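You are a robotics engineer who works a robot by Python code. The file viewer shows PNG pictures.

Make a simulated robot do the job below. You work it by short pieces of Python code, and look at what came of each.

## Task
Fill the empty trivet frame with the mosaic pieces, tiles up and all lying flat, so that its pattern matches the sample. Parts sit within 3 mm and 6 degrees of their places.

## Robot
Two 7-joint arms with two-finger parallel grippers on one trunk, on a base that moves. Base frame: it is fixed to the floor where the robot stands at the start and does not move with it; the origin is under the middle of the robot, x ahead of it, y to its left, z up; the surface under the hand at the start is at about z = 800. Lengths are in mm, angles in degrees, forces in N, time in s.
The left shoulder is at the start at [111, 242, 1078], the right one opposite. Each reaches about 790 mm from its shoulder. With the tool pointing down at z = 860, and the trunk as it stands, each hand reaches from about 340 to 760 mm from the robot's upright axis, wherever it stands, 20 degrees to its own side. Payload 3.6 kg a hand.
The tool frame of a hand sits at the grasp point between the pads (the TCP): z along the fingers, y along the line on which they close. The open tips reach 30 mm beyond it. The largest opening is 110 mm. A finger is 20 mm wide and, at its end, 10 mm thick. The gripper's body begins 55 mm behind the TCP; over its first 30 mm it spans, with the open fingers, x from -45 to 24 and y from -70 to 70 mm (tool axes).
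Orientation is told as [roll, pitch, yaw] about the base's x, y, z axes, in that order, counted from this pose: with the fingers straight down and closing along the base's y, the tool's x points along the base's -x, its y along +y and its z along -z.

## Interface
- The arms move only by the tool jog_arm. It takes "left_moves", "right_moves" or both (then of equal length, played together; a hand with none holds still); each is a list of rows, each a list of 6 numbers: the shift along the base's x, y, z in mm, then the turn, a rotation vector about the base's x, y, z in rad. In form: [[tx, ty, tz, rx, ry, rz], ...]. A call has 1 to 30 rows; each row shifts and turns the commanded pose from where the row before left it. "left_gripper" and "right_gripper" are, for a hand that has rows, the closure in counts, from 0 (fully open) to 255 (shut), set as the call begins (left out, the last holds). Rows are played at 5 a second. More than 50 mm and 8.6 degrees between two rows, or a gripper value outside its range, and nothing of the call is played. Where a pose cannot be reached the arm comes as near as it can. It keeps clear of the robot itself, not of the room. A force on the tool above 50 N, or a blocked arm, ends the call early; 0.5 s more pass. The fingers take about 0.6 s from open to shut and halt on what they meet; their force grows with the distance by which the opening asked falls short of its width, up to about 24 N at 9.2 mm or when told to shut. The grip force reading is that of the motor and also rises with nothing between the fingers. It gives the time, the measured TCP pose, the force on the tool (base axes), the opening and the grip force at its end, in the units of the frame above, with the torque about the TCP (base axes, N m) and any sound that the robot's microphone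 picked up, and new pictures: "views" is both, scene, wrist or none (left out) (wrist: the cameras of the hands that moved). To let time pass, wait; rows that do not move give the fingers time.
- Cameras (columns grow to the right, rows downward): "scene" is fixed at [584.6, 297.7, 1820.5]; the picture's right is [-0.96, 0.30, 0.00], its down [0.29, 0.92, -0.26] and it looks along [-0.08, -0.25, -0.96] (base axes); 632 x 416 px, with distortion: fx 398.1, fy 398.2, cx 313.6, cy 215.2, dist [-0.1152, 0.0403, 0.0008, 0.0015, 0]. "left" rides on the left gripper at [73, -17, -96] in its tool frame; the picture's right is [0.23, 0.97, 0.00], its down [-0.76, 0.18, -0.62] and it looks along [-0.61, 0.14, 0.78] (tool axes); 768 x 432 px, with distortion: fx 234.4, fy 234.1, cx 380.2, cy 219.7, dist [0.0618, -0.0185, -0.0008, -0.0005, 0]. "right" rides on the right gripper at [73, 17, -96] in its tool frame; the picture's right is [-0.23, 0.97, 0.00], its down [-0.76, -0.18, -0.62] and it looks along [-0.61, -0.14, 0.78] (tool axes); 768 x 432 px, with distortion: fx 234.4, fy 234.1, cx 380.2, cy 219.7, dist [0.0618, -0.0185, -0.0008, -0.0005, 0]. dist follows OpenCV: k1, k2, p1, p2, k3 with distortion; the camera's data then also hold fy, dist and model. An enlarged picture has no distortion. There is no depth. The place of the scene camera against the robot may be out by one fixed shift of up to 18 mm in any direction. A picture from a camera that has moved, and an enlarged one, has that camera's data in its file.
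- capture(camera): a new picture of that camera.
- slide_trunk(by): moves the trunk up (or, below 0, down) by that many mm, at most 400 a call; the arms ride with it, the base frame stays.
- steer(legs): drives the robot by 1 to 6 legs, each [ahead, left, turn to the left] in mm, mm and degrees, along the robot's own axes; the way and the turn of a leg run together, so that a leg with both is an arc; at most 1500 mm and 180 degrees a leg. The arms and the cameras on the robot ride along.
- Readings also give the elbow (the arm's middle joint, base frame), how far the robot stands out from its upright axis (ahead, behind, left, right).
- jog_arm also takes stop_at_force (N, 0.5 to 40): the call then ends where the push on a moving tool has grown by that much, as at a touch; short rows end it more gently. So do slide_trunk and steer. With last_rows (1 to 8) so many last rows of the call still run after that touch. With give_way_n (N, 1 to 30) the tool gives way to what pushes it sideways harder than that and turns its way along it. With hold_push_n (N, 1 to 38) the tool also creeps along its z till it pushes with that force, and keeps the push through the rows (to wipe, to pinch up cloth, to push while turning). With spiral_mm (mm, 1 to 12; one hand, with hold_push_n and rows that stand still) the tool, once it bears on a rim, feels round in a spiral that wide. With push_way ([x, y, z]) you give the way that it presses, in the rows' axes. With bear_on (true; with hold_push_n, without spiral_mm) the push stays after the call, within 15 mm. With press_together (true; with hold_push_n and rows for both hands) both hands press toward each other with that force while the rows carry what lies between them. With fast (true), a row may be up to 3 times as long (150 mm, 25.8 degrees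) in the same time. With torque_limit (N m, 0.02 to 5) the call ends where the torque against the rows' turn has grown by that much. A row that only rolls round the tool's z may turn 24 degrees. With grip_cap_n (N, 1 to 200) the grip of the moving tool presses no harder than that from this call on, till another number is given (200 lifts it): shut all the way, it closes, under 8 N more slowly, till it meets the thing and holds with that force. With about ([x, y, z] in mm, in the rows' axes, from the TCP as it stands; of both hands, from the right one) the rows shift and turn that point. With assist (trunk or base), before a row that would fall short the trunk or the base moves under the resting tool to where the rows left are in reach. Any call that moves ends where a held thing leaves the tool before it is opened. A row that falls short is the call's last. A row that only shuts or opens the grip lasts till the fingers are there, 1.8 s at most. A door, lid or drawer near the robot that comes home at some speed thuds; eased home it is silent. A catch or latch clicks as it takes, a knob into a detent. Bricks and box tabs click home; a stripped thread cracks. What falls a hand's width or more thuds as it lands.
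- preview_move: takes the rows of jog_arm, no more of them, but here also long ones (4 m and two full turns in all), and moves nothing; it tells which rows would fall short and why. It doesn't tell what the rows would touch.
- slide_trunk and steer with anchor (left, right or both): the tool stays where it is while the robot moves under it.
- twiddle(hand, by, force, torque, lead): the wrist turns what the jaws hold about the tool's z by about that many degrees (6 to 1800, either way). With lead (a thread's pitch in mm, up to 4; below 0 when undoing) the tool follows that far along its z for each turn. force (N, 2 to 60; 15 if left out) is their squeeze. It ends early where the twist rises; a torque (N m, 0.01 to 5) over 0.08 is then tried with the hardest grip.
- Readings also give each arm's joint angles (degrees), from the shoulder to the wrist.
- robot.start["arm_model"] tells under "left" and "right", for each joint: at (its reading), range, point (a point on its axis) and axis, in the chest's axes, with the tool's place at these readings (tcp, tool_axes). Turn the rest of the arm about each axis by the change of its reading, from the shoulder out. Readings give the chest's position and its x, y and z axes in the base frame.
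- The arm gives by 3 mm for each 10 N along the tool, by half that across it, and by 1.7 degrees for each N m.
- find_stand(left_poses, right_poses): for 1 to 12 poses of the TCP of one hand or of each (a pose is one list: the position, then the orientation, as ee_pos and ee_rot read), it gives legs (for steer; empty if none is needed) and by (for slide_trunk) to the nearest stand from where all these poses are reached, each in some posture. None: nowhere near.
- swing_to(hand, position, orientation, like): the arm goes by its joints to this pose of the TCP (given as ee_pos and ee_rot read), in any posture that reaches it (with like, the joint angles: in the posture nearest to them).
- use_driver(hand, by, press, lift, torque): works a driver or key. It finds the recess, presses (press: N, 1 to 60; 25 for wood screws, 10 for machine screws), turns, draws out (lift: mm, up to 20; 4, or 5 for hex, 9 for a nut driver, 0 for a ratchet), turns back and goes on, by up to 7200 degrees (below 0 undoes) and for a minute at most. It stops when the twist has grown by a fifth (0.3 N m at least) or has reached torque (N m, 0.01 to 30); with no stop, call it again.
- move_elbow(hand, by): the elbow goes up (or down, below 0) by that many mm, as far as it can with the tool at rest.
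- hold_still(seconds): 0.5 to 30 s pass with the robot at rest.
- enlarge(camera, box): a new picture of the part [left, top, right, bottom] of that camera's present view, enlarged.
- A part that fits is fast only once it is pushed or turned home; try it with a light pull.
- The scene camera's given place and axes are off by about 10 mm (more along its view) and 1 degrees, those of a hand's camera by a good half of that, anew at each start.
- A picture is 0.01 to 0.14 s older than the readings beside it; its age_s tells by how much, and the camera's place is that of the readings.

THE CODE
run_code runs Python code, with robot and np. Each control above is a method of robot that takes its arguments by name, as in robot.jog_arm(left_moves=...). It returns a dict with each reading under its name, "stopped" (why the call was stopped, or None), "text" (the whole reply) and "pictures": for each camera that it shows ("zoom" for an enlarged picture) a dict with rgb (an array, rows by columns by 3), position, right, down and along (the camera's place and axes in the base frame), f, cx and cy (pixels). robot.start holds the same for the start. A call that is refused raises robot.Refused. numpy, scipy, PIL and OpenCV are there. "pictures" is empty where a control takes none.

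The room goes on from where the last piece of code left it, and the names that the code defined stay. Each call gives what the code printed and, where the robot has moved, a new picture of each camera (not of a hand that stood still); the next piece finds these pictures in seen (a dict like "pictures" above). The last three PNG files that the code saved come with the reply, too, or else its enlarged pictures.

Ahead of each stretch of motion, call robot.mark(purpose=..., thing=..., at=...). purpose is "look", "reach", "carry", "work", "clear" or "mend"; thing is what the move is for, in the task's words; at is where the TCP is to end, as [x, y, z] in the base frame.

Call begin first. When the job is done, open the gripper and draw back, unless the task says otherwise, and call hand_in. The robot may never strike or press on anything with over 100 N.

Request:
begin()

```text
The code runs in /workdir/runs/start0.
t: 0.0
left_ee_pos: [372.8, 227.7, 1048.9]
left_ee_rot: [0.1, 0.0, 0.2]
left_ft_force: [0.0, 0.9, 0.0]
left_moment: [-0.02, 0.01, -0.02]
left_gripper_width: 110.0
left_finger_force: 0.1
left_joint angles: [135.6, 58.5, -88.9, 130.0, 163.8, -124.5, 118.0]
left_elbow: [269.7, 492.0, 1174.1]
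right_ee_pos: [408.4, -53.9, 1133.1]
right_ee_rot: [-0.1, 0.0, 0.0]
right_ft_force: [0.0, -0.3, -0.2]
right_moment: [-0.01, 0.0, -0.01]
right_gripper_width: 109.8
right_finger_force: 0.0
right_joint angles: [144.6, 22.0, -90.1, 100.8, -91.6, 119.8, -139.6]
right_elbow: [341.7, -333.2, 1269.1]
trunk travel left (down, up): [-196.0, 567.0]
robot x, y, heading: [0.1, -0.7, 0.1]
stands out: [467.0, 270.0, 555.0, 387.0]
chest position: [92.6, -0.4, 1083.8]
chest axes: [[0.9666, 0.0, -0.2562], [0.0, 1.0, -0.0001], [0.2562, 0.0001, 0.9666]]
at 0 s; pictures: scene, right, left
```

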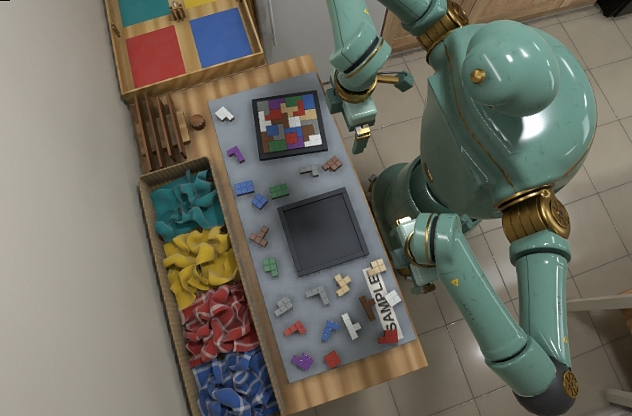

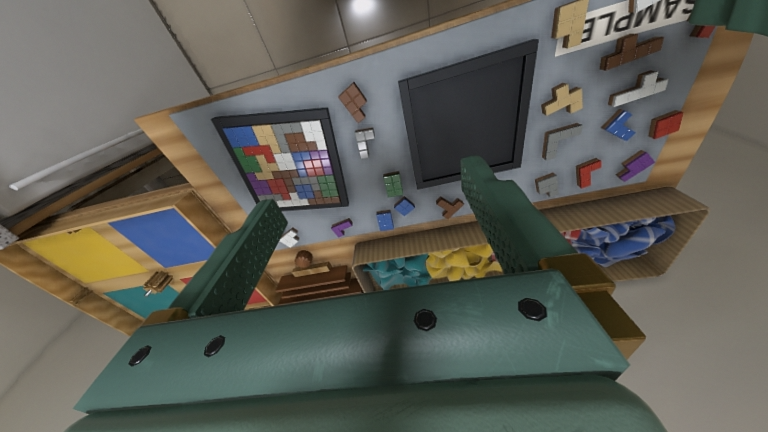

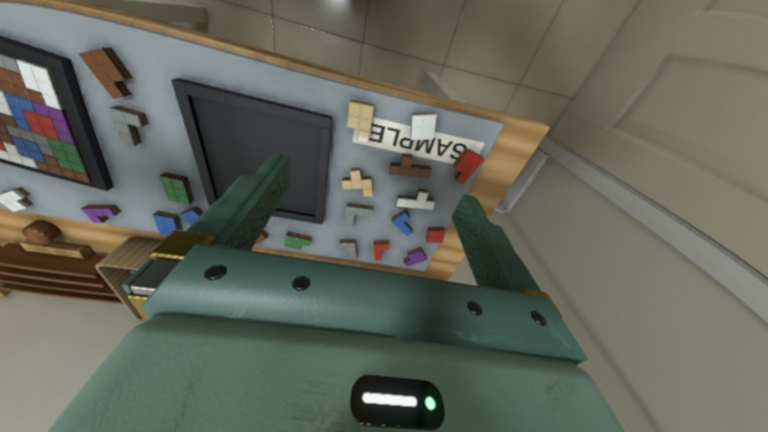

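```python
print(robot.start.keys())
for k,v in robot.start['pictures'].items():
    print(k,{a:b for a,b in v.items() if a!='rgb'})
print(robot.start['arm_model'])
z=robot.enlarge(camera='scene',box=[240,80,340,170])
print(z.keys(), z['text'])
print({a:(b if a!='rgb' else b.shape) for a,b in z['pictures']['zoom'].items()})
z2=robot.enlarge(camera='scene',box=[205,90,365,230])
z3=robot.enlarge(camera='scene',box=[250,240,420,385])
```

```text
dict_keys(['stopped', 'text', 't', 'left_ee_pos', 'left_ee_rot', 'left_ft_force', 'left_moment', 'left_gripper_width', 'left_finger_force', 'left_joint angles', 'left_elbow', 'right_ee_pos', 'right_ee_rot', 'right_ft_force', 'right_moment', 'right_gripper_width', 'right_finger_force', 'right_joint angles', 'right_elbow', 'trunk travel left (down, up)', 'robot x, y, heading', 'stands out', 'chest position', 'chest axes', 'pictures', 'arm_model'])
scene {'position': array([ 584.6,  297.7, 1820.5]), 'right': array([-0.9551,  0.2964,  0.    ]), 'down': array([ 0.286 ,  0.9215, -0.2629]), 'along': array([-0.0779, -0.2511, -0.9648]), 'f': 398.1, 'cx': 313.6, 'cy': 215.2, 'fy': 398.2, 'dist': array([-0.1152,  0.0403,  0.0008,  0.0015,  0.    ]), 'model': 'radial', 'age_s': 0.041}
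right {'position': array([ 335.9,  -38.5, 1229.6]), 'right': array([ 2.268e-01,  9.740e-01, -5.000e-04]), 'down': array([ 0.762 , -0.1771,  0.6228]), 'along': array([ 0.6065, -0.1416, -0.7824]), 'f': 234.4, 'cx': 380.2, 'cy': 219.7, 'fy': 234.1, 'dist': array([ 0.0618, -0.0185, -0.0008, -0.0005,  0.    ]), 'model': 'radial', 'age_s': 0.027}
left {'position': array([ 300.7,  211.4, 1145.1]), 'right': array([-0.2277,  0.9737, -0.    ]), 'down': array([0.7622, 0.1782, 0.6224]), 'along': array([ 0.606 ,  0.1417, -0.7827]), 'f': 234.4, 'cx': 380.2, 'cy': 219.7, 'fy': 234.1, 'dist': array([ 0.0618, -0.0185, -0.0008, -0.0005,  0.    ]), 'model': 'radial', 'age_s': 0.051}
{'left': {'at': [135.6, 58.5, -88.9, 129.99, 163.76, -124.48, 117.99], 'range': [[-66.0, 170.0], [-23.0, 147.0], [-147.0, 147.0], [2.0, 144.0], [-164.0, 164.0], [-164.0, 164.0], [-172.0, 172.0]], 'point': [[19.3, 173.6, 0.2], [19.3, 241.6, 0.2], [53.5, 321.4, 35.1], [150.3, 492.4, 134.9], [188.8, 414.2, 176.8], [230.2, 228.5, 223.2], [244.3, 228.5, 170.0]], 'axis': [[0.0, -1.0, -0.0001], [-0.7149, -0.0001, 0.6992], [-0.3654, -0.8526, -0.3736], [0.7262, -0.0099, -0.6874], [-0.2113, 0.9482, -0.237], [-0.8679, 0.4057, 0.2867], [-0.2568, 0.0004, 0.9665]], 'slides': [False, False, False, False, False, False, False], 'tcp': [279.0, 228.5, 39.6], 'tool_axes': [[-0.9665, -0.0011, -0.2568], [-0.001, 1.0, -0.0007], [0.2568, -0.0004, -0.9665]]}, 'right': {'at': [144.62, 22.04, -90.15, 100.79, -91.6, 119.85, -139.6], 'range': [[-66.0, 170.0], [-23.0, 147.0], [-147.0, 147.0], [2.0, 144.0], [-164.0, 164.0], [-164.0, 164.0], [-172.0, 172.0]], 'point': [[19.3, -173.8, 0.1], [19.3, -241.8, 0.1], [69.5, -276.9, 70.9], [193.0, -331.9, 244.9], [220.2, -247.2, 282.7], [242.7, -55.1, 313.6], [256.8, -55.1, 260.5]], 'axis': [[0.0, -1.0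, -0.0001], [0.8156, 0.0001, -0.5786], [0.5363, -0.3753, 0.756], [-0.8151, 0.0023, 0.5794], [0.115, 0.9807, 0.1579], [-0.4143, 0.6595, -0.6272], [0.2563, 0.0001, -0.9666]], 'slides': [False, False, False, False, False, False, False], 'tcp': [291.4, -55.1, 130.0], 'tool_axes': [[-0.9666, 0.0, -0.2563], [-0.0001, 1.0, 0.0001], [0.2563, 0.0001, -0.9666]]}}
dict_keys(['stopped', 'text', '4.49 times; it has an f, cx and cy of its own', 'pictures']) 4.49 times; it has an f, cx and cy of its own
{'position': array([ 584.6,  297.7, 1820.5]), 'right': array([-0.9551,  0.2964,  0.    ]), 'down': array([ 0.286 ,  0.9215, -0.2629]), 'along': array([-0.0779, -0.2511, -0.9648]), 'f': 1788.0, 'cx': 424.5, 'cy': 618.3, 'age_s': 0.041, 'rgb': (415, 632, 3)}
at 0 s; pictures: 002_zoom.png, 003_zoom.png, 004_zoom.png
```

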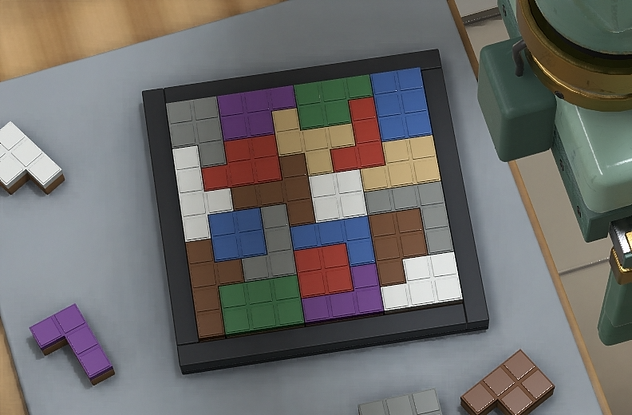

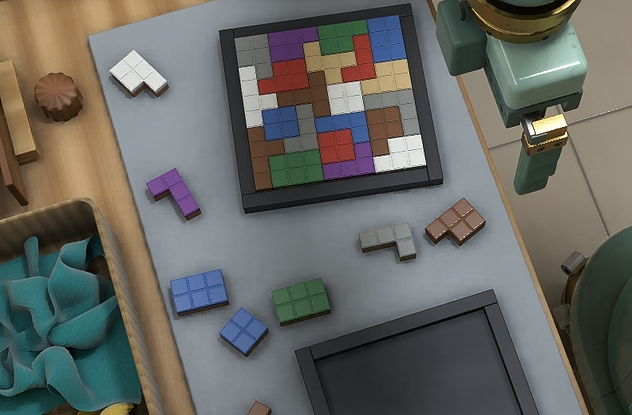

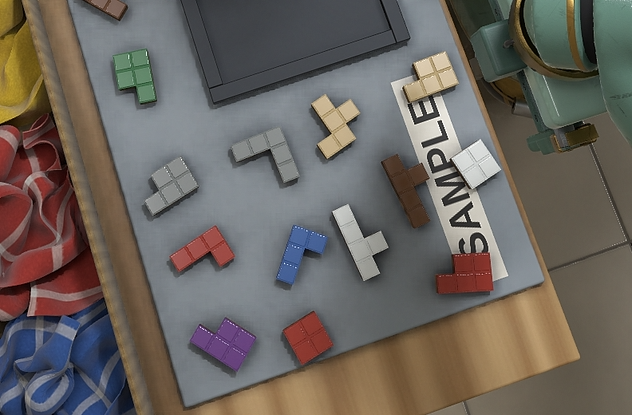

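```python
import cv2, pickle, os
from PIL import Image
def save(name,rgb): Image.fromarray(np.ascontiguousarray(rgb).astype(np.uint8)).save(name)
def zoom(cam,box):
    return robot.enlarge(camera=cam,box=[float(b) for b in box])['pictures']['zoom']
a=zoom('scene',[245,88,335,162])
b=zoom('scene',[270,180,375,282])
c=zoom('right',[390,30,550,195])
print(a['f'],b['f'],c['f'],c['rgb'].shape)
```

```text
2173.6 1613.5 637.8 (435, 768, 3)
at 0 s; pictures: 005_zoom.png, 006_zoom.png, 007_zoom.png
```

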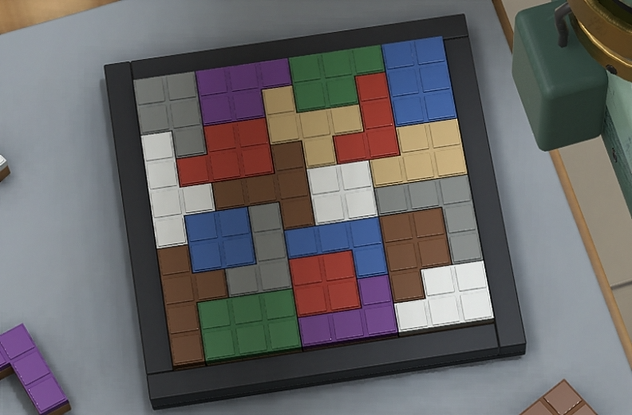

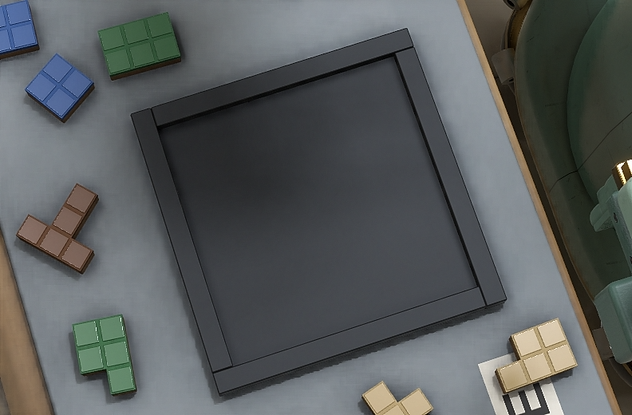

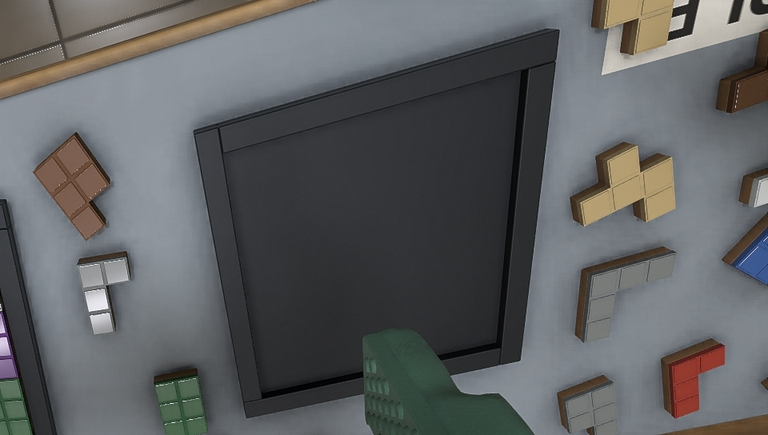

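```python
from scipy.spatial.transform import Rotation as Rot
from scipy.optimize import least_squares
def camR(c): 
    R=np.array([c['right'],c['down'],c['along']],float)
    u,s,vt=np.linalg.svd(R); return u@vt
def proj(c,P):
    P=np.asarray(P,float); q=(P-c['position'])@camR(c).T
    x=q[...,0]/q[...,2]; y=q[...,1]/q[...,2]
    if 'dist' in c:
        k1,k2,p1,p2,k3=c['dist']; r2=x*x+y*y; f=1+k1*r2+k2*r2*r2+k3*r2**3
        x,y=x*f+2*p1*x*y+p2*(r2+2*x*x), y*f+p1*(r2+2*y*y)+2*p2*x*y
    return np.stack([c['f']*x+c['cx'],c.get('fy',c['f'])*y+c['cy']],-1)
def ray(c,uv):
    uv=np.asarray(uv,float).reshape(-1,2)
    K=np.array([[c['f'],0,c['cx']],[0,c.get('fy',c['f']),c['cy']],[0,0,1]])
    if 'dist' in c:
        n=cv2.undistortPointsIter(uv.reshape(-1,1,2),K,np.array(c['dist']),None,None,(3,50,1e-9)).reshape(-1,2)
    else: n=(uv-K[:2,2])/[K[0,0],K[1,1]]
    d=np.c_[n,np.ones(len(n))]@camR(c)
    return d/np.linalg.norm(d,axis=1,keepdims=True)
def back(c,uv,z):
    d=ray(c,uv); t=(z-c['position'][2])/d[:,2]
    return c['position']+d*t[:,None]
def ortho(cams,x0,x1,y0,y1,z,s):
    # picture: up = +x, left=+y
    xs=x1-(np.arange(int((x1-x0)*s))+.5)/s; ys=y1-(np.arange(int((y1-y0)*s))+.5)/s
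    X,Y=np.meshgrid(xs,ys,indexing='ij'); P=np.stack([X,Y,np.full_like(X,z)],-1)
    out=np.zeros(X.shape+(3,),np.uint8); best=np.zeros(X.shape)
    for c in cams:
        uv=proj(c,P).astype(np.float32); h,w=c['rgb'].shape[:2]
        m=np.minimum(np.minimum(uv[...,0],w-1-uv[...,0]),np.minimum(uv[...,1],h-1-uv[...,1]))
        m[((P-c['position'])@c['along'])<=0]=-1
        im=cv2.remap(c['rgb'],uv[...,0],uv[...,1],cv2.INTER_CUBIC)
        k=m>best; out[k]=im[k]; best[k]=m[k]
    return out
SC=[]
for v in range(75,380,45):
    uc=205+ (v-90)*0.27
    for du in (0,65):
        SC.append(zoom('scene',[uc+du-5,v,uc+du+85,v+60]))
print([round(c['f']) for c in SC])
o=ortho(SC,300,740,-330,480,812,2)
save('o.png',o)
```

```text
[2613, 2663, 2686, 2718, 2730, 2742, 2734, 2742, 2706, 2706, 2663, 2644, 2598, 2562]
at 0 s; pictures: o.png
```

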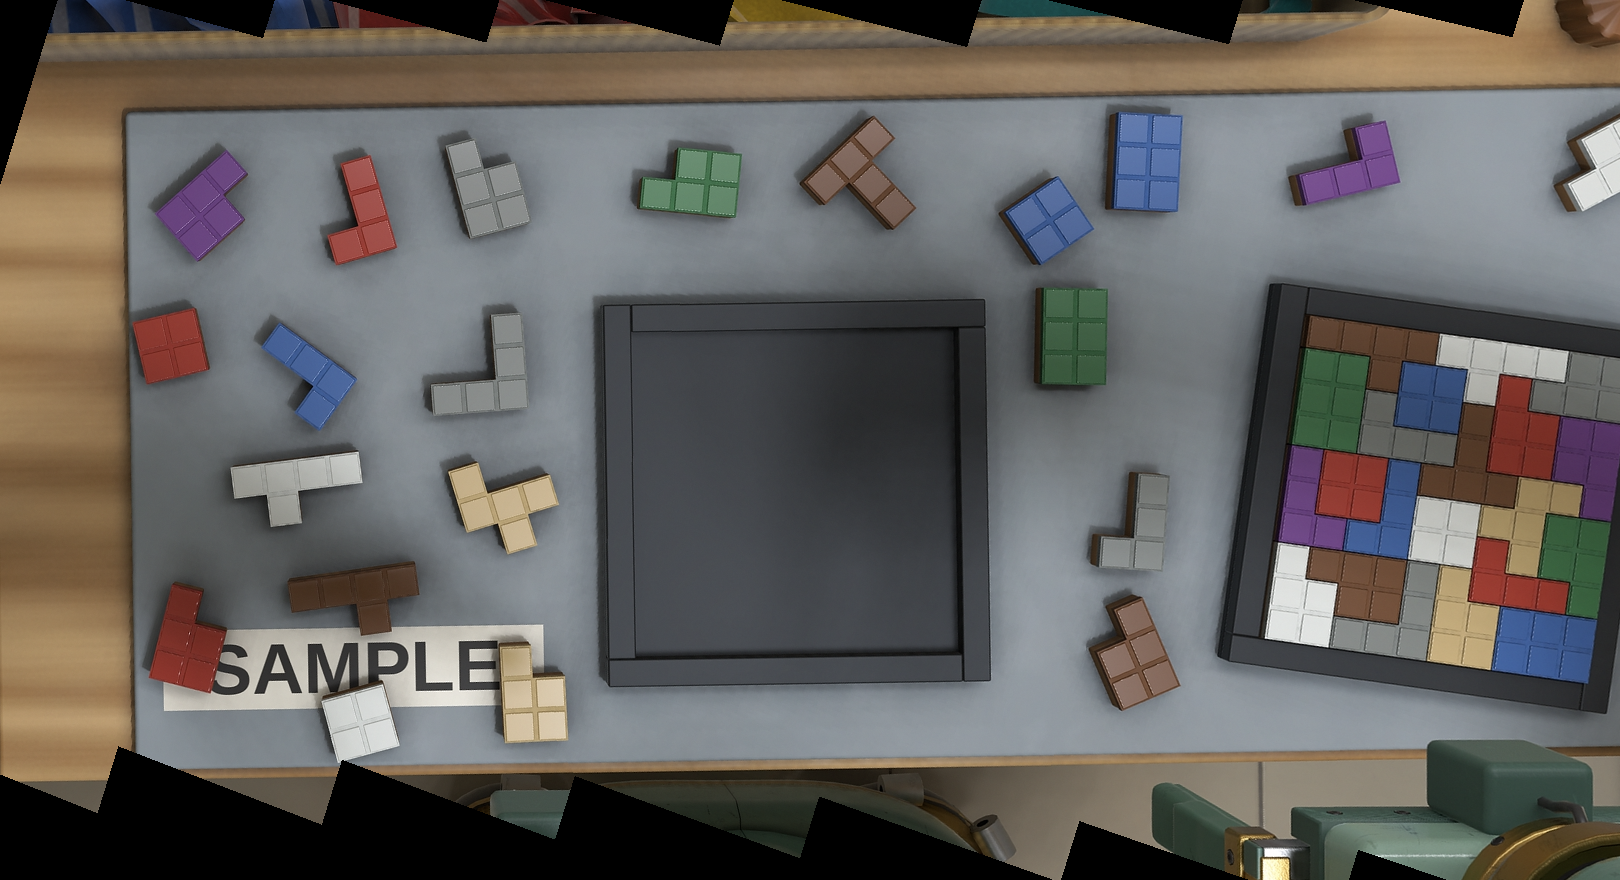

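```python
def cap(cam):
    r=robot.capture(camera=cam); return r['pictures'][cam]
def zoom_at(cam,c,P,half):
    uv=proj(c,np.array(P,float)); h,w=c['rgb'].shape[:2]
    hw=half; hh=half*h/w
    u=min(max(uv[0],hw),w-hw); v=min(max(uv[1],hh),h-hh)
    return zoom(cam,[u-hw,v-hh,u+hw,v+hh])
S0=robot.start['pictures']
r=robot.capture(camera='left'); print(r['text'])
a=zoom_at('left',S0['left'],[400,220,810],50)
b=zoom_at('left',S0['left'],[430,-110,810],60)
c=zoom_at('right',S0['right'],[400,190,810],50)
print(a['f'],b['f'],c['f'])
```

```text
taken
1814.5 1532.7 1867.6
at 0 s; pictures: 023_zoom.png, 024_zoom.png, 025_zoom.png
```

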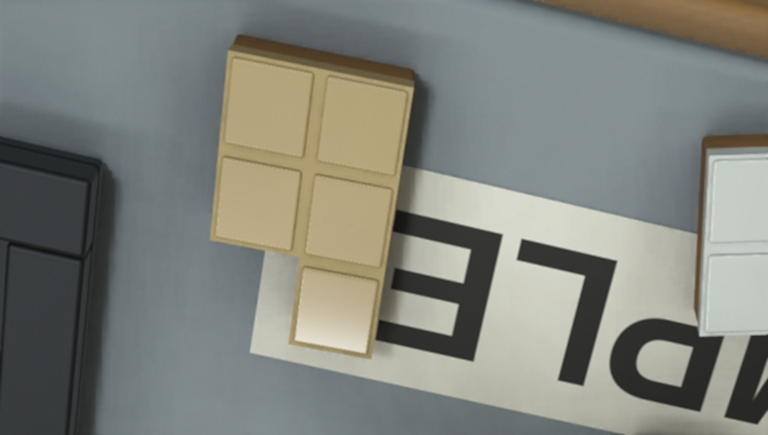

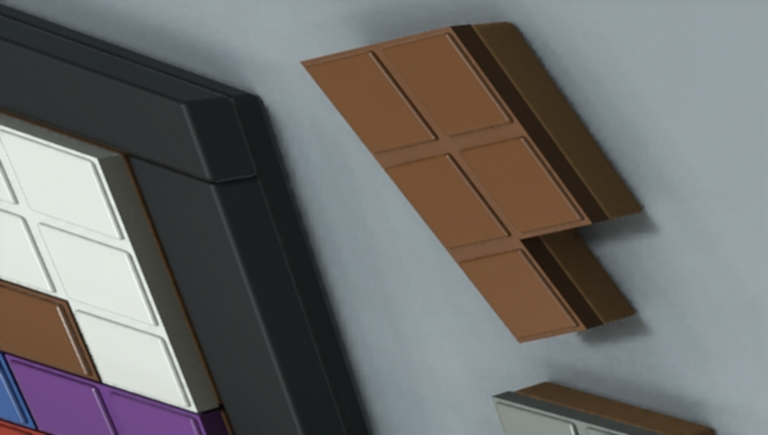

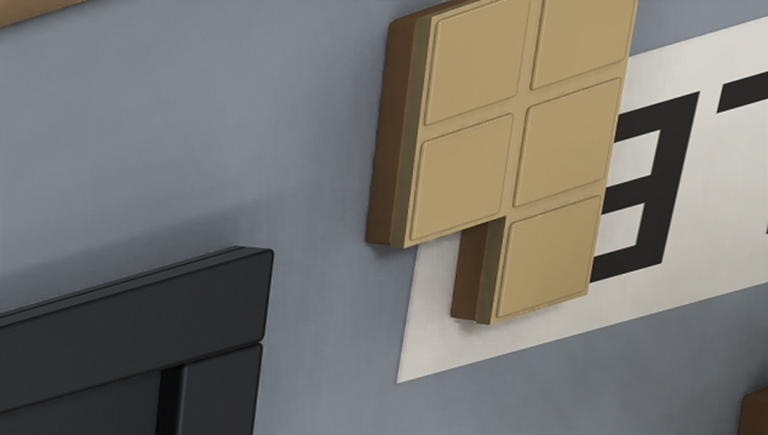

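```python
def tiles(cam,u0,u1,v0,v1,w=128):
    h=w*432/768; out=[]
    nu=int(np.ceil((u1-u0-w)/(w*0.8)))+1; nv=int(np.ceil((v1-v0-h)/(h*0.75)))+1
    for u in np.linspace(u0,u1-w,max(nu,1)):
        for v in np.linspace(v0,v1-h,max(nv,1)):
            out.append(zoom(cam,[u,v,u+w,v+h]))
    return out
import time
t=time.time()
L0=tiles('left',0,500,35,275)
R0=tiles('right',205,725,0,255)
SC.append(zoom('scene',[195,90,285,150]))
print(len(L0),len(R0),time.time()-t)
save('oL.png',ortho(L0,320,720,-400,460,812,1.9))
save('oR.png',ortho(R0,320,720,-400,460,812,1.9))
save('oS.png',ortho(SC,320,720,-400,460,812,1.9))
```

```text
25 25 47.6871395111084
at 0 s; pictures: oL.png, oR.png, oS.png
```

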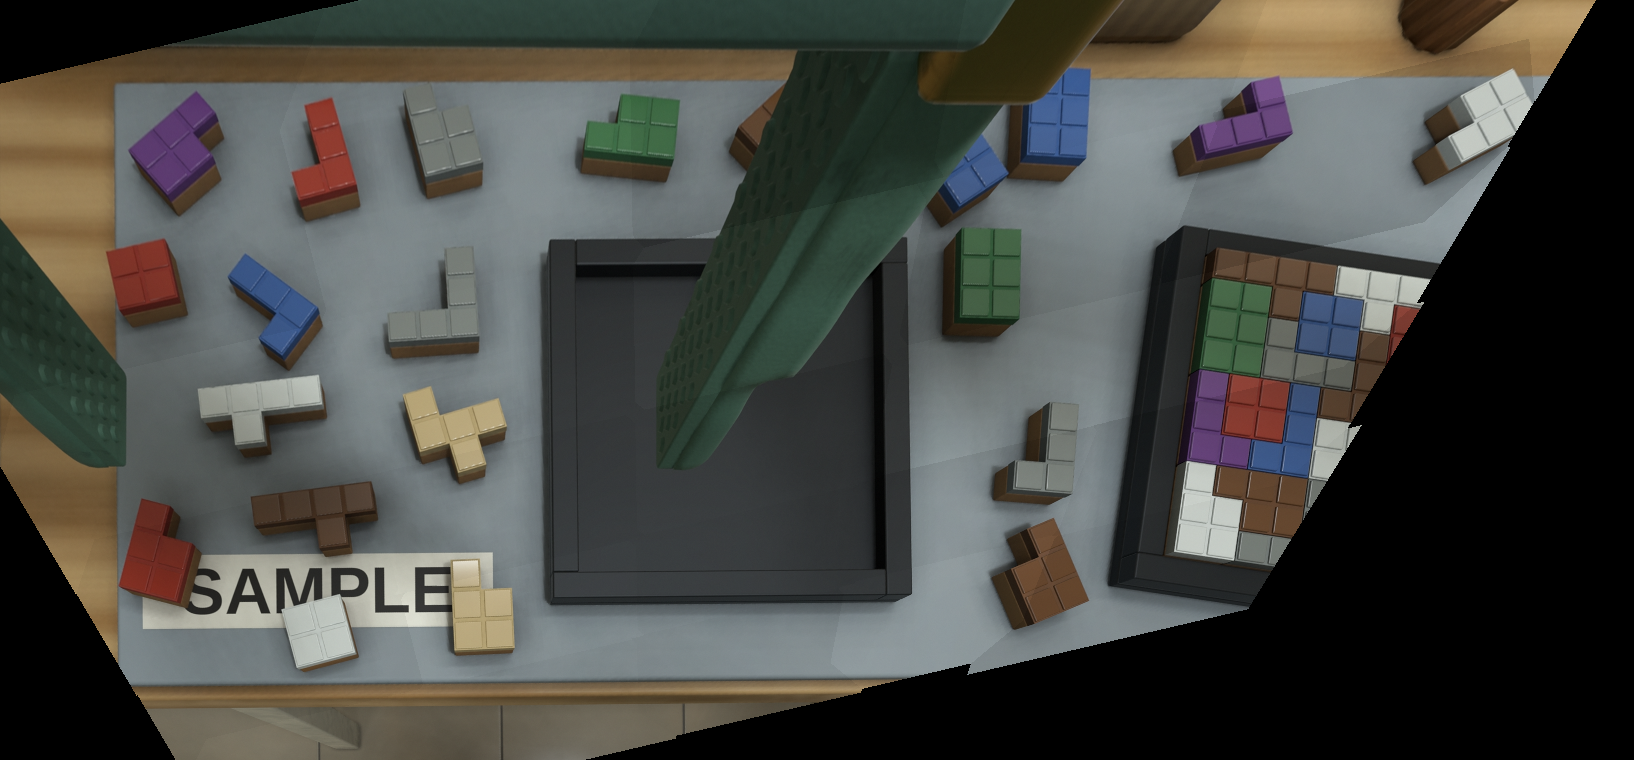

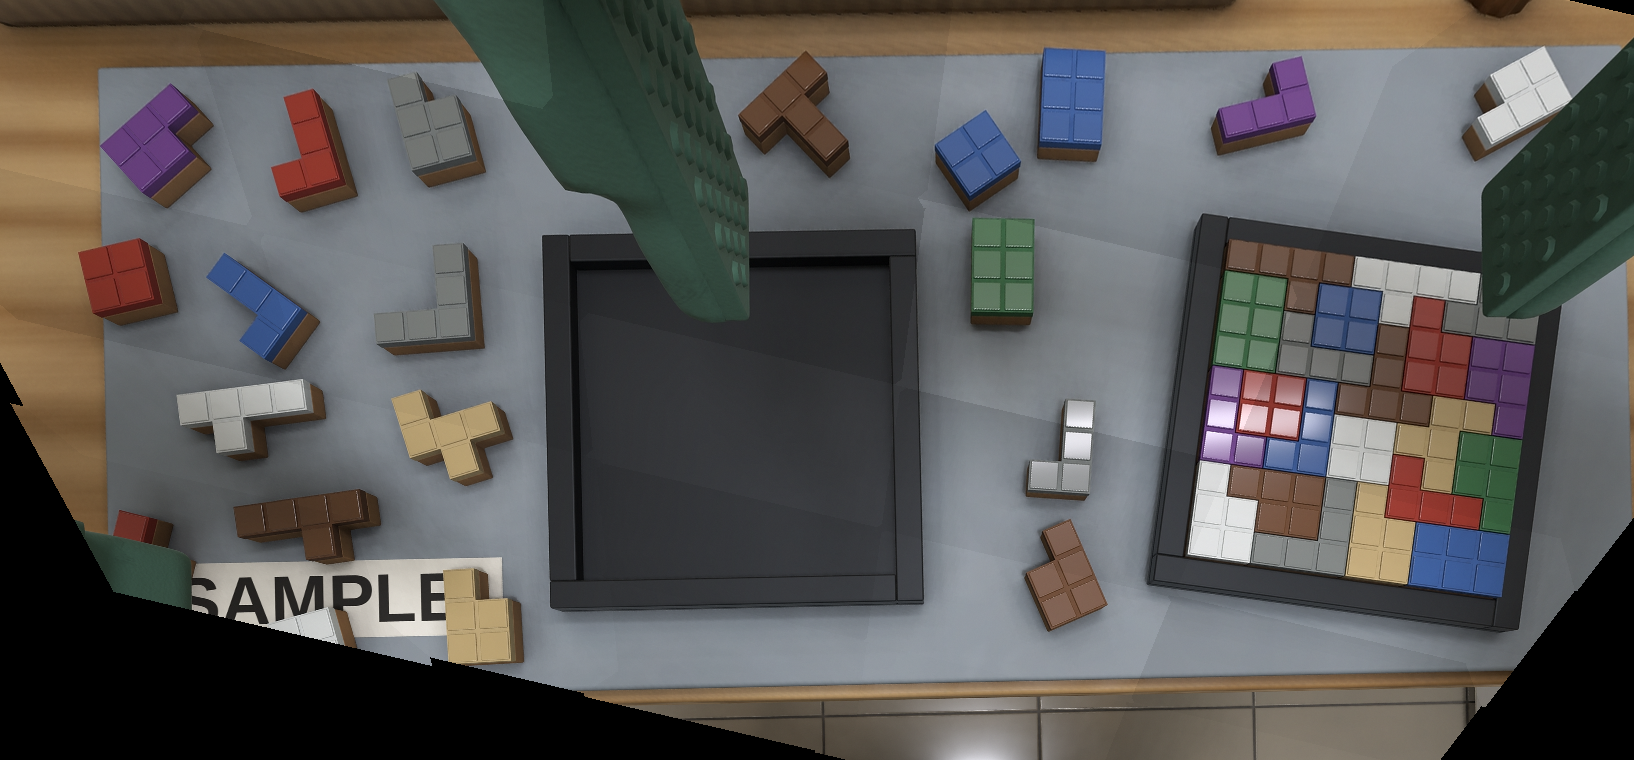

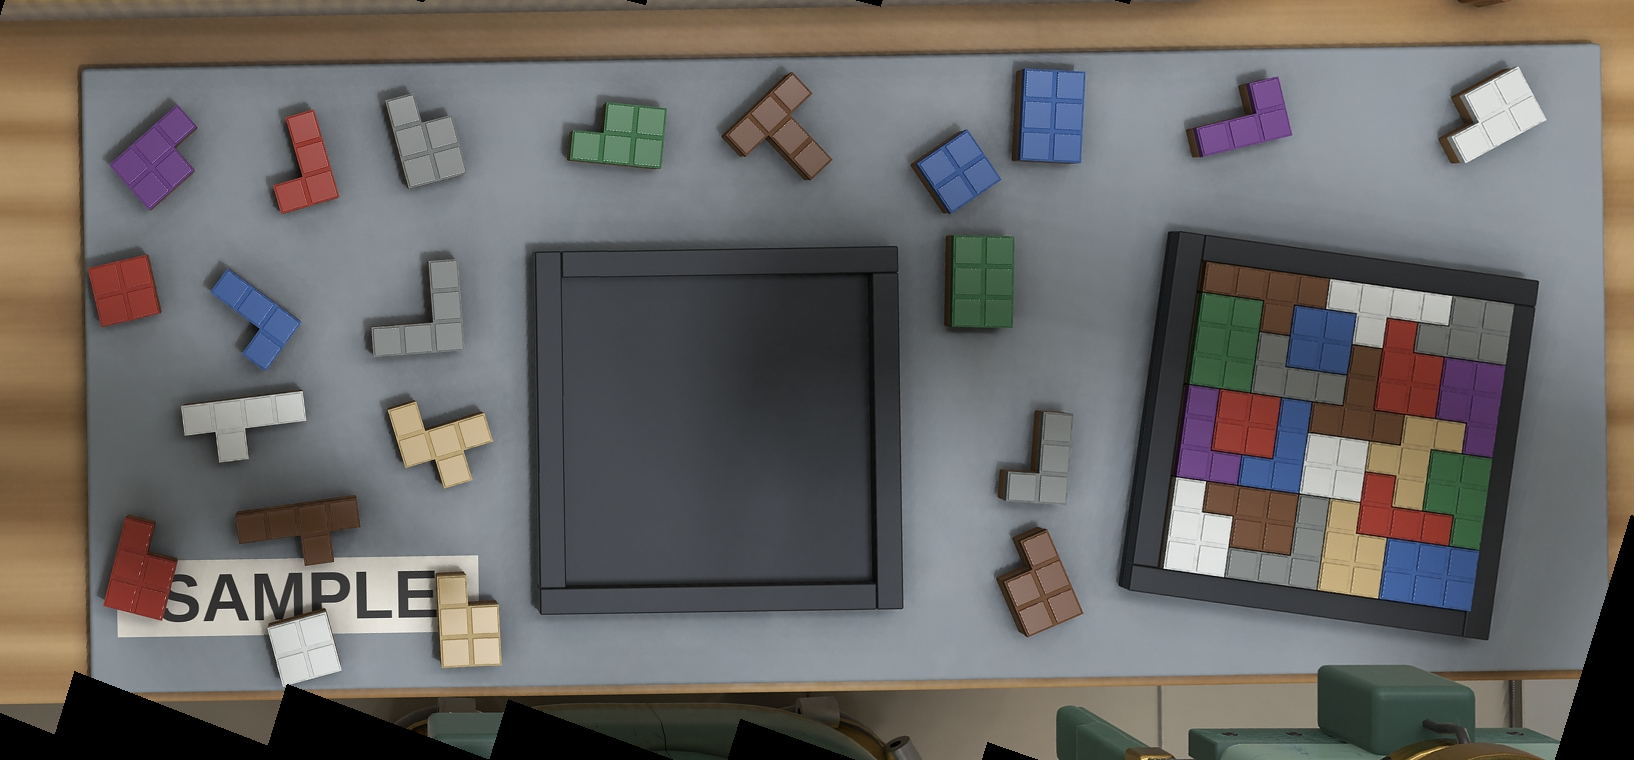

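```python
PAT=["AAAABBBBCC",
     "DDAEEBFCCC",
     "DDGEEHFFII",
     "DDGGGHFFII",
     "JKKLHHHMMI",
     "JKKLNNMMOO",
     "JJLLNNPMOO",
     "QRRRSTPPPO",
     "QQRRSTTUUU",
     "QQSSSTTUUU"]
NAME=dict(A='brown Y',B='white Y',C='grey P',D='green 2x3',E='blue square',F='red P',G='grey L',H='brown T',I='purple P',J='purple L',K='red square',L='blue L',M='tan F',N='white square',O='green P',P='red L',Q='white P',R='brown P',S='grey V',T='tan P',U='blue 2x3')
CELLS={k:[(r,c) for r in range(10) for c in range(10) if PAT[r][c]==k] for k in NAME}
CEN={k:np.mean([[4.5-r,4.5-c] for r,c in v],0) for k,v in CELLS.items()}  # in cells
def outline(k):
    cs=set(CELLS[k]); E={}
    for r,c in cs:
        x,y=4.5-r,4.5-c
        if (r-1,c) not in cs: E[(x+.5,y-.5)]=(x+.5,y+.5)
        if (r,c-1) not in cs: E[(x+.5,y+.5)]=(x-.5,y+.5)
        if (r+1,c) not in cs: E[(x-.5,y+.5)]=(x-.5,y-.5)
        if (r,c+1) not in cs: E[(x-.5,y-.5)]=(x+.5,y-.5)
    s=min(E); V=[s]
    while E[V[-1]]!=s: V.append(E[V[-1]])
    V=np.array(V); d1=V-np.roll(V,1,0); d2=np.roll(V,-1,0)-V
    keep=np.abs(d1-d2).sum(1)>0
    n=np.c_[d1[:,1],-d1[:,0]]+np.c_[d2[:,1],-d2[:,0]]
    return V[keep]-CEN[k], n[keep]
OUT={k:outline(k) for k in NAME}
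def r2(t): return np.array([[np.cos(t),-np.sin(t)],[np.sin(t),np.cos(t)]])
def poly(k,pose,p=16.,g=0.):
    V,n=OUT[k]; return (V*p-n*g)@r2(pose[2]).T+np.array(pose[:2])
px=dict(A=(302,525),B=(241,420),C=(423,145),D=(983,281),E=(958,171),F=(137,573),G=(1048,464),H=(776,124),I=(156,157),J=(1251,120),K=(124,290),L=(260,317),M=(440,440),N=(305,647),O=(625,138),P=(308,168),Q=(1499,112),R=(1042,585),S=(428,320),T=(466,626),U=(1052,116))
s=4; oS=ortho(SC,320,720,-400,460,812,s).astype(np.float32)
oSb=cv2.GaussianBlur(oS,(0,0),2.5)
gx=-np.gradient(oSb,axis=0); gy=-np.gradient(oSb,axis=1)
def samples(V,step=2):
    P=[];N=[]
    for a,b in zip(V,np.roll(V,-1,0)):
        L=np.linalg.norm(b-a); d=(b-a)/L
        for t in np.arange(1.5,L-1,step): P.append(a+d*t); N.append([d[1],-d[0]])
    return np.array(P),np.array(N)
PS={}
for k,(u,v) in px.items():
    c0=np.array([720-v/1.9,460-u/1.9]); P,N=samples(poly(k,[0,0,0],16.1))
    D=np.stack(np.meshgrid(np.arange(-3,3.1,.5),np.arange(-3,3.1,.5)),-1).reshape(-1,2)
    best=(-1,)
    for th in np.radians(np.arange(-180,180,1.5)):
        Q=(P@r2(th).T+c0)[None]+D[:,None]; n=N@r2(th).T
        i=((720-Q[...,0])*s).astype(int); j=((460-Q[...,1])*s).astype(int)
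        gsc=np.linalg.norm(gx[i,j]*n[None,:,0,None]+gy[i,j]*n[None,:,1,None],axis=-1)
        sc=np.sqrt(gsc).mean(1); m=sc.argmax()
        if sc[m]>best[0]: best=(sc[m],np.r_[c0+D[m],th])
    PS[k]=best[1]; print(k,NAME[k],np.round(best[1][:2],1),round(np.degrees(best[1][2]),1),round(best[0],2))
im=oS.astype(np.uint8).copy()
for k in PS:
    V=poly(k,PS[k],16.1); cv2.polylines(im,[np.c_[(460-V[:,1])*s,(720-V[:,0])*s].astype(np.int32)],True,(255,255,0),2)
    cv2.putText(im,k,(int((460-PS[k][1])*s)-15,int((720-PS[k][0])*s)+15),0,1.6,(0,0,0),4)
save('fit.png',cv2.resize(im,None,fx=.5,fy=.5,interpolation=cv2.INTER_AREA))
```

```text
A brown Y [443.7 301.1] 7.5 2.3
B white Y [498.9 333.2] 7.5 5.07
C grey P [644.7 236.4] -75.0 3.04
D green 2x3 [572.1 -57.4] -1.5 2.65
E blue square [629.5 -45.2] 34.5 3.17
F red P [417.9 386.4] -13.5 3.15
G grey L [474.8 -91.1] 85.5 2.69
H brown T [653.7  49.1] -136.5 2.79
I purple P [636.4 377.9] 132.0 2.6
J purple L [ 655.3 -197.9] 103.5 3.07
K red square [566.9 394.2] -76.5 3.06
L blue L [552.7 324.2] 54.0 2.82
M tan F [487.4 228.9] 106.5 4.37
N white square [378.5 300. ] 105.0 5.27
O green P [646.4 131.6] -96.0 2.97
P red L [632.1 298.4] 106.5 3.4
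Q white P [ 660.1 -328.9] 118.5 4.93
R brown P [410.6 -88.9] -67.5 3.48
S grey V [552.1 234.2] 4.5 2.95
T tan P [390.  214.2] 3.0 3.99
U blue 2x3 [658.9 -94.2] 87.0 3.35
at 0 s; pictures: fit.png
```

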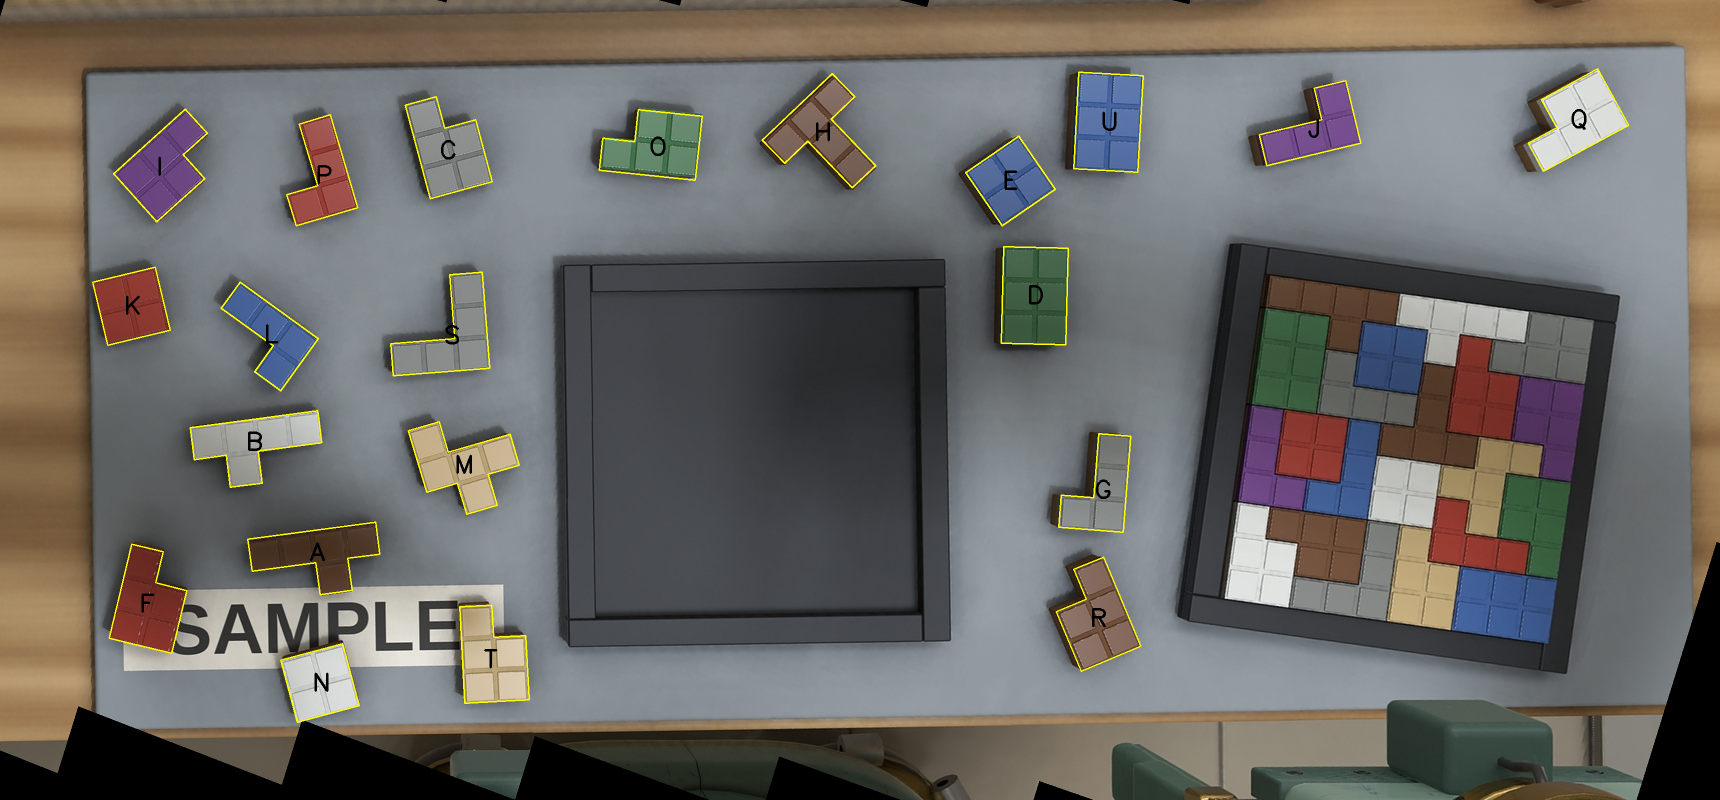

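```python
def toolR(rot): return Rot.from_euler('xyz',rot,degrees=True).as_matrix()@np.diag([-1.,1,-1])
def corr(c,d):
    # d: shift (camera axes) and turn (camera axes, rad)
    R=camR(c); c2=dict(c); c2['position']=c['position']+R.T@d[:3]
    R2=Rot.from_rotvec(d[3:6]).as_matrix().T@R
    c2['right'],c2['down'],c2['along']=R2
    if len(d)>6:
        c2['f']=c['f']*(1+d[6])
        if 'fy' in c: c2['fy']=c['fy']*(1+d[6])
    return c2
pts=dict(left=[(550,240),(907,238),(912,594),(553,600),(199,93),(1514,69),(451,560),(1088,600),(107,249)],
 right=[(542,236),(915,230),(923,601),(551,608),(172,85),(1544,47),(444,570),(1106,604),(79,251)],
 scene=[(536,252),(897,247),(903,608),(541,613),(176,104),(1518,66),(437,575),(1083,614),(88,267)])
G0=dict(left=L0,right=R0,scene=SC); CN=['left','right','scene']
uv0={n:proj(G0[n][0],np.array([[720-v/1.9,460-u/1.9,812] for u,v in pts[n]])) for n in CN}
sig=dict(left=np.r_[[3.5]*3,[.006]*3],right=np.r_[[3.5]*3,[.006]*3],scene=np.r_[12,12,18,[.012]*3])
def res(x):
    z=x[18]; P=x[19:].reshape(-1,2); r=[]
    for i,n in enumerate(CN):
        d=x[6*i:6*i+6]; r.append(((back(corr(G0[n][0],d),uv0[n],z)[:,:2]-P)/0.7).ravel()); r.append(d/sig[n])
    return np.concatenate(r)
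x0=np.r_[np.zeros(18),812,np.array([[720-v/1.9,460-u/1.9] for u,v in pts['scene']]).ravel()]
sol=least_squares(res,x0,x_scale='jac'); x=sol.x
np.set_printoptions(precision=3,suppress=True,linewidth=150)
print(x[:18].reshape(3,6),x[18],sol.cost)
CAL={n:np.r_[x[6*i:6*i+6],0] for i,n in enumerate(CN)}; ZT=x[18]
PW={}
for k in PS:
    q=back(corr(SC[0],CAL['scene']),proj(SC[0],np.array([[*PS[k][:2],812],[*(PS[k][:2]+r2(PS[k][2])@[20,0]),812]])),ZT)
    d=q[1]-q[0]; PW[k]=np.r_[q[0,:2],np.arctan2(d[1],d[0])]
print(np.linalg.norm(d)/20)
```

```text
[[  0.191  -0.751  -7.207  -0.003  -0.001  -0.007]
 [  2.74   -0.714   6.69   -0.     -0.01    0.001]
 [-12.587  -8.223  -8.836  -0.      0.001   0.001]] 809.9723114752034 13.990467555190072
1.0120661553305408
at 0 s; pictures: none, as the robot has not moved
```

```python
from scipy.ndimage import gaussian_filter1d as gf1, map_coordinates
def margin(c,P):
    uv=proj(c,P); h,w=c['rgb'].shape[:2]
    return min(uv[...,0].min(),w-1-uv[...,0].max(),uv[...,1].min(),h-1-uv[...,1].max())
def strip(c,a,b,n,W,dt=0.04,na=24):
    t=np.arange(-W,W+1e-6,dt); s=np.linspace(0,1,na)
    P=a[None,None]+(b-a)[None,None]*s[:,None,None]+n[None,None]*t[None,:,None]
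    uv=proj(c,P).astype(np.float32)
    im=cv2.remap(c['rgb'],uv[...,0],uv[...,1],cv2.INTER_LINEAR).astype(float)
    return t,im
def find_edge(c,a,b,n,W,wide=0.3):
    t,im=strip(c,a,b,n,W+1.0); pr=np.log(im.mean(0)+12)
    g=np.linalg.norm(gf1(pr,wide/0.04,axis=0,order=1),axis=1)
    ok=np.abs(t)<=W; i=np.argmax(g*ok)
    if not(ok[i-1] and ok[i+1]): return None
    g2=np.linalg.norm(gf1(im.mean(0),0.12/0.04,axis=0,order=1),axis=1)
    lo=max(i-7,1); j=lo+np.argmax(g2[lo:i+8])
    den=g2[j-1]-2*g2[j]+g2[j+1]; off=np.clip(0.5*(g2[j-1]-g2[j+1])/den,-1,1) if den<0 else 0
    return t[j]+off*0.04, g[i]*wide/0.04*2.5
def nray(c,P):
    uv=proj(c,P); return (uv-[c['cx'],c['cy']])/c['f0']
def meas_poly(cams,V3,W,seg=7.,thr=0.08,up=np.array([0,0,1.]),occ=None,end=1.5):
    # cams: corrected cameras with f0; returns (edge, ray x, ray y, offset, strength, cam index, along)
    out=[]
    for e,(a,b) in enumerate(zip(V3,np.roll(V3,-1,0))):
        L=np.linalg.norm(b-a); d=(b-a)/L; n=np.cross(d,up)
        m=max(int(round((L-2*end)/seg)),1); ts=np.linspace(end,L-end,m+1)
        for t0,t1 in zip(ts[:-1],ts[1:]):
            A=a+d*t0;B=a+d*t1; box=np.array([A+n*(W+1),A-n*(W+1),B+n*(W+1),B-n*(W+1)])
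            ms=[margin(c,box) for c in cams]; i=int(np.argmax(ms))
            if ms[i]<1: continue
            if occ is not None and occ(cams[i],box): continue
            f=find_edge(cams[i],A,B,n,W)
            if f is None or f[1]<thr: continue
            out.append([e,*nray(cams[i],(A+B)/2+n*f[0]),f[0],f[1],i,(t0+t1)/2])
    return np.array(out).reshape(-1,7)
def cc(c,d):
    c2=corr(c,d); c2['f0']=c['f']; return c2
def backn(c,xy,z):
    d=np.c_[xy*c['f0']/c['f'],np.ones(len(xy))]@camR(c); t=(z-c['position'][2])/d[:,2]
    return (c['position']+d*t[:,None])[:,:2]
def edge_res(V,e,Q):
    e=e.astype(int); a=V[e]; d=np.roll(V,-1,0)[e]-a; d/=np.linalg.norm(d,axis=1,keepdims=True)
    return (Q-a)[:,0]*d[:,1]-(Q-a)[:,1]*d[:,0]
KS=list(NAME); skip=dict(left='HEQU',right='OFNQ',scene='')
PITCH=16.3; GAP=0.0
for W in (2.2,1.2,0.7):
    OB={}
    for n in CN:
        cams=[cc(c,CAL[n]) for c in G0[n]]
        for k in KS:
            if k in skip[n]: continue
            V=poly(k,PW[k],PITCH,GAP); OB[n,k]=meas_poly(cams,np.c_[V,np.full(len(V),ZT)],W)
    def res(x,split=False):
        z,p,g=x[21:24]; r={}
        for i,n in enumerate(CN):
            d=x[7*i:7*i+7]; c=cc(G0[n][0],d); r[n,'prior']=d/np.r_[sig[n],0.004]*0.1
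            for j,k in enumerate(KS):
                if (n,k) in OB:
                    o=OB[n,k]; r[n,k]=edge_res(poly(k,x[24+3*j:27+3*j],p,g),o[:,0],backn(c,o[:,1:3],z))
        return r if split else np.concatenate(list(r.values()))
    x0=np.r_[np.concatenate([CAL[n] for n in CN]),ZT,PITCH,GAP,np.concatenate([PW[k] for k in KS])]
    sol=least_squares(res,x0,x_scale='jac',loss='soft_l1',f_scale=0.15,max_nfev=30); x=sol.x
    CAL={n:x[7*i:7*i+7] for i,n in enumerate(CN)}; ZT,PITCH,GAP=x[21:24]; PW={k:x[24+3*j:27+3*j] for j,k in enumerate(KS)}
    r=res(x,True); print(W,ZT,PITCH,GAP,[np.median(np.abs(np.concatenate([v for kk,v in r.items() if kk[0]==n]))) for n in CN])
np.set_printoptions(precision=4)
print(x[:21].reshape(3,7))
```

```text
2.2 949.8113520269725 3.620950278531982 0.07745763488405027 [np.float64(0.025265108863826255), np.float64(0.01769132524411661), np.float64(0.03077218054573505)]
1.2 949.8113520269724 3.6209502785326504 0.0774576348832939 [np.float64(0.037005875469085237), np.float64(0.033669375395773804), np.float64(0.044259539094605865)]
0.7 949.8113520580966 3.6209502816155807 0.07745763034338192 [np.float64(0.03459432198663362), np.float64(0.027296172560136833), np.float64(0.04319142210591605)]
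[[-121.6205   22.0674  171.8858   -0.002    -0.0009   -0.0082   -0.0013]
 [ 131.0042  -42.4301  208.1881    0.0008   -0.0108   -0.0016   -0.0056]
 [  18.3712    3.2153  669.7123   -0.0008    0.0047   -0.0018   -0.0025]]
at 0 s; pictures: none, as the robot has not moved
```

```python
CAL={'left':np.r_[0.191,-0.751,-7.207,-0.003,-0.001,-0.007,0],'right':np.r_[2.74,-0.714,6.69,0,-0.01,0.001,0],'scene':np.r_[-12.587,-8.223,-8.836,0,0.001,0.001,0]}
def res(x):
    z=x[18]; P=x[19:].reshape(-1,2); r=[]
    for i,n in enumerate(CN):
        d=x[6*i:6*i+6]; r.append(((back(corr(G0[n][0],d),uv0[n],z)[:,:2]-P)/0.7).ravel()); r.append(d/sig[n])
    return np.concatenate(r)
x=least_squares(res,np.r_[np.zeros(18),812,np.array([[720-v/1.9,460-u/1.9] for u,v in pts['scene']]).ravel()],x_scale='jac').x
CAL={n:np.r_[x[6*i:6*i+6],0] for i,n in enumerate(CN)}; ZT=x[18]
for k in PS:
    q=back(corr(SC[0],CAL['scene']),proj(SC[0],np.array([[*PS[k][:2],812],[*(PS[k][:2]+r2(PS[k][2])@[20,0]),812]])),ZT)
    d=q[1]-q[0]; PW[k]=np.r_[q[0,:2],np.arctan2(d[1],d[0])]
PITCH=16.3; GAP=0.0
for W in (2.2,1.2,0.7):
    OB={}
    for n in CN:
        cams=[cc(c,CAL[n]) for c in G0[n]]
        for k in KS:
            if k in skip[n]: continue
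            V=poly(k,PW[k],PITCH,GAP); OB[n,k]=meas_poly(cams,np.c_[V,np.full(len(V),ZT)],W)
    def res(x,split=False):
        z,p,g=x[21:24]; r={}
        for i,n in enumerate(CN):
            d=x[7*i:7*i+7]; c=cc(G0[n][0],d); r[n,'prior']=d/np.r_[sig[n],0.004]*0.1
            for j,k in enumerate(KS):
                if (n,k) in OB:
                    o=OB[n,k]; r[n,k]=edge_res(poly(k,x[24+3*j:27+3*j],p,g),o[:,0],backn(c,o[:,1:3],z))*16.3/p
        return r if split else np.concatenate(list(r.values()))
    x0=np.r_[np.concatenate([CAL[n] for n in CN]),ZT,PITCH,GAP,np.concatenate([PW[k] for k in KS])]
    sol=least_squares(res,x0,x_scale='jac',loss='soft_l1',f_scale=0.15,max_nfev=30); x=sol.x
    CAL={n:x[7*i:7*i+7] for i,n in enumerate(CN)}; ZT,PITCH,GAP=x[21:24]; PW={k:x[24+3*j:27+3*j] for j,k in enumerate(KS)}
    r=res(x,True); print(W,ZT,PITCH,GAP,[np.median(np.abs(np.concatenate([v for kk,v in r.items() if kk[0]==n]))) for n in CN])
print(x[:21].reshape(3,7))
ims=[]
for n in CN:
    cams=[cc(c,CAL[n]) for c in G0[n]]; row=[]
    for k in 'MRG':
        X,Y=PW[k][:2]; o=ortho(cams,X-35,X+35,Y-35,Y+35,ZT,7); V=poly(k,PW[k],PITCH,GAP)
        for v in V: cv2.circle(o,(int((Y+35-v[1])*7),int((X+35-v[0])*7)),1,(255,0,0),-1)
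        row.append(o)
    ims.append(np.hstack([cv2.resize(o,(490,490)) for o in row]))
save('chk.png',np.vstack(ims))
```

```text
2.2 807.6392904352124 16.694207574862396 0.33562094124880676 [np.float64(0.0682993673020523), np.float64(0.04372712012975645), np.float64(0.0759631938086373)]
1.2 808.7677591902157 16.628802961611076 0.3283834925494355 [np.float64(0.06300564516996711), np.float64(0.03246885737778977), np.float64(0.06150515536942116)]
0.7 809.9735261466438 16.561697970056272 0.302558395351108 [np.float64(0.045160879234678174), np.float64(0.02926855098866209), np.float64(0.03599490522889459)]
[[ -0.0273  -0.995   -8.3675  -0.0043  -0.001   -0.0072   0.0007]
 [  2.48    -0.456    6.0953  -0.002   -0.011    0.0003  -0.0004]
 [-17.8846  -9.1169 -10.0321  -0.0009   0.0048  -0.0001  -0.0032]]
at 0 s; pictures: chk.png
```

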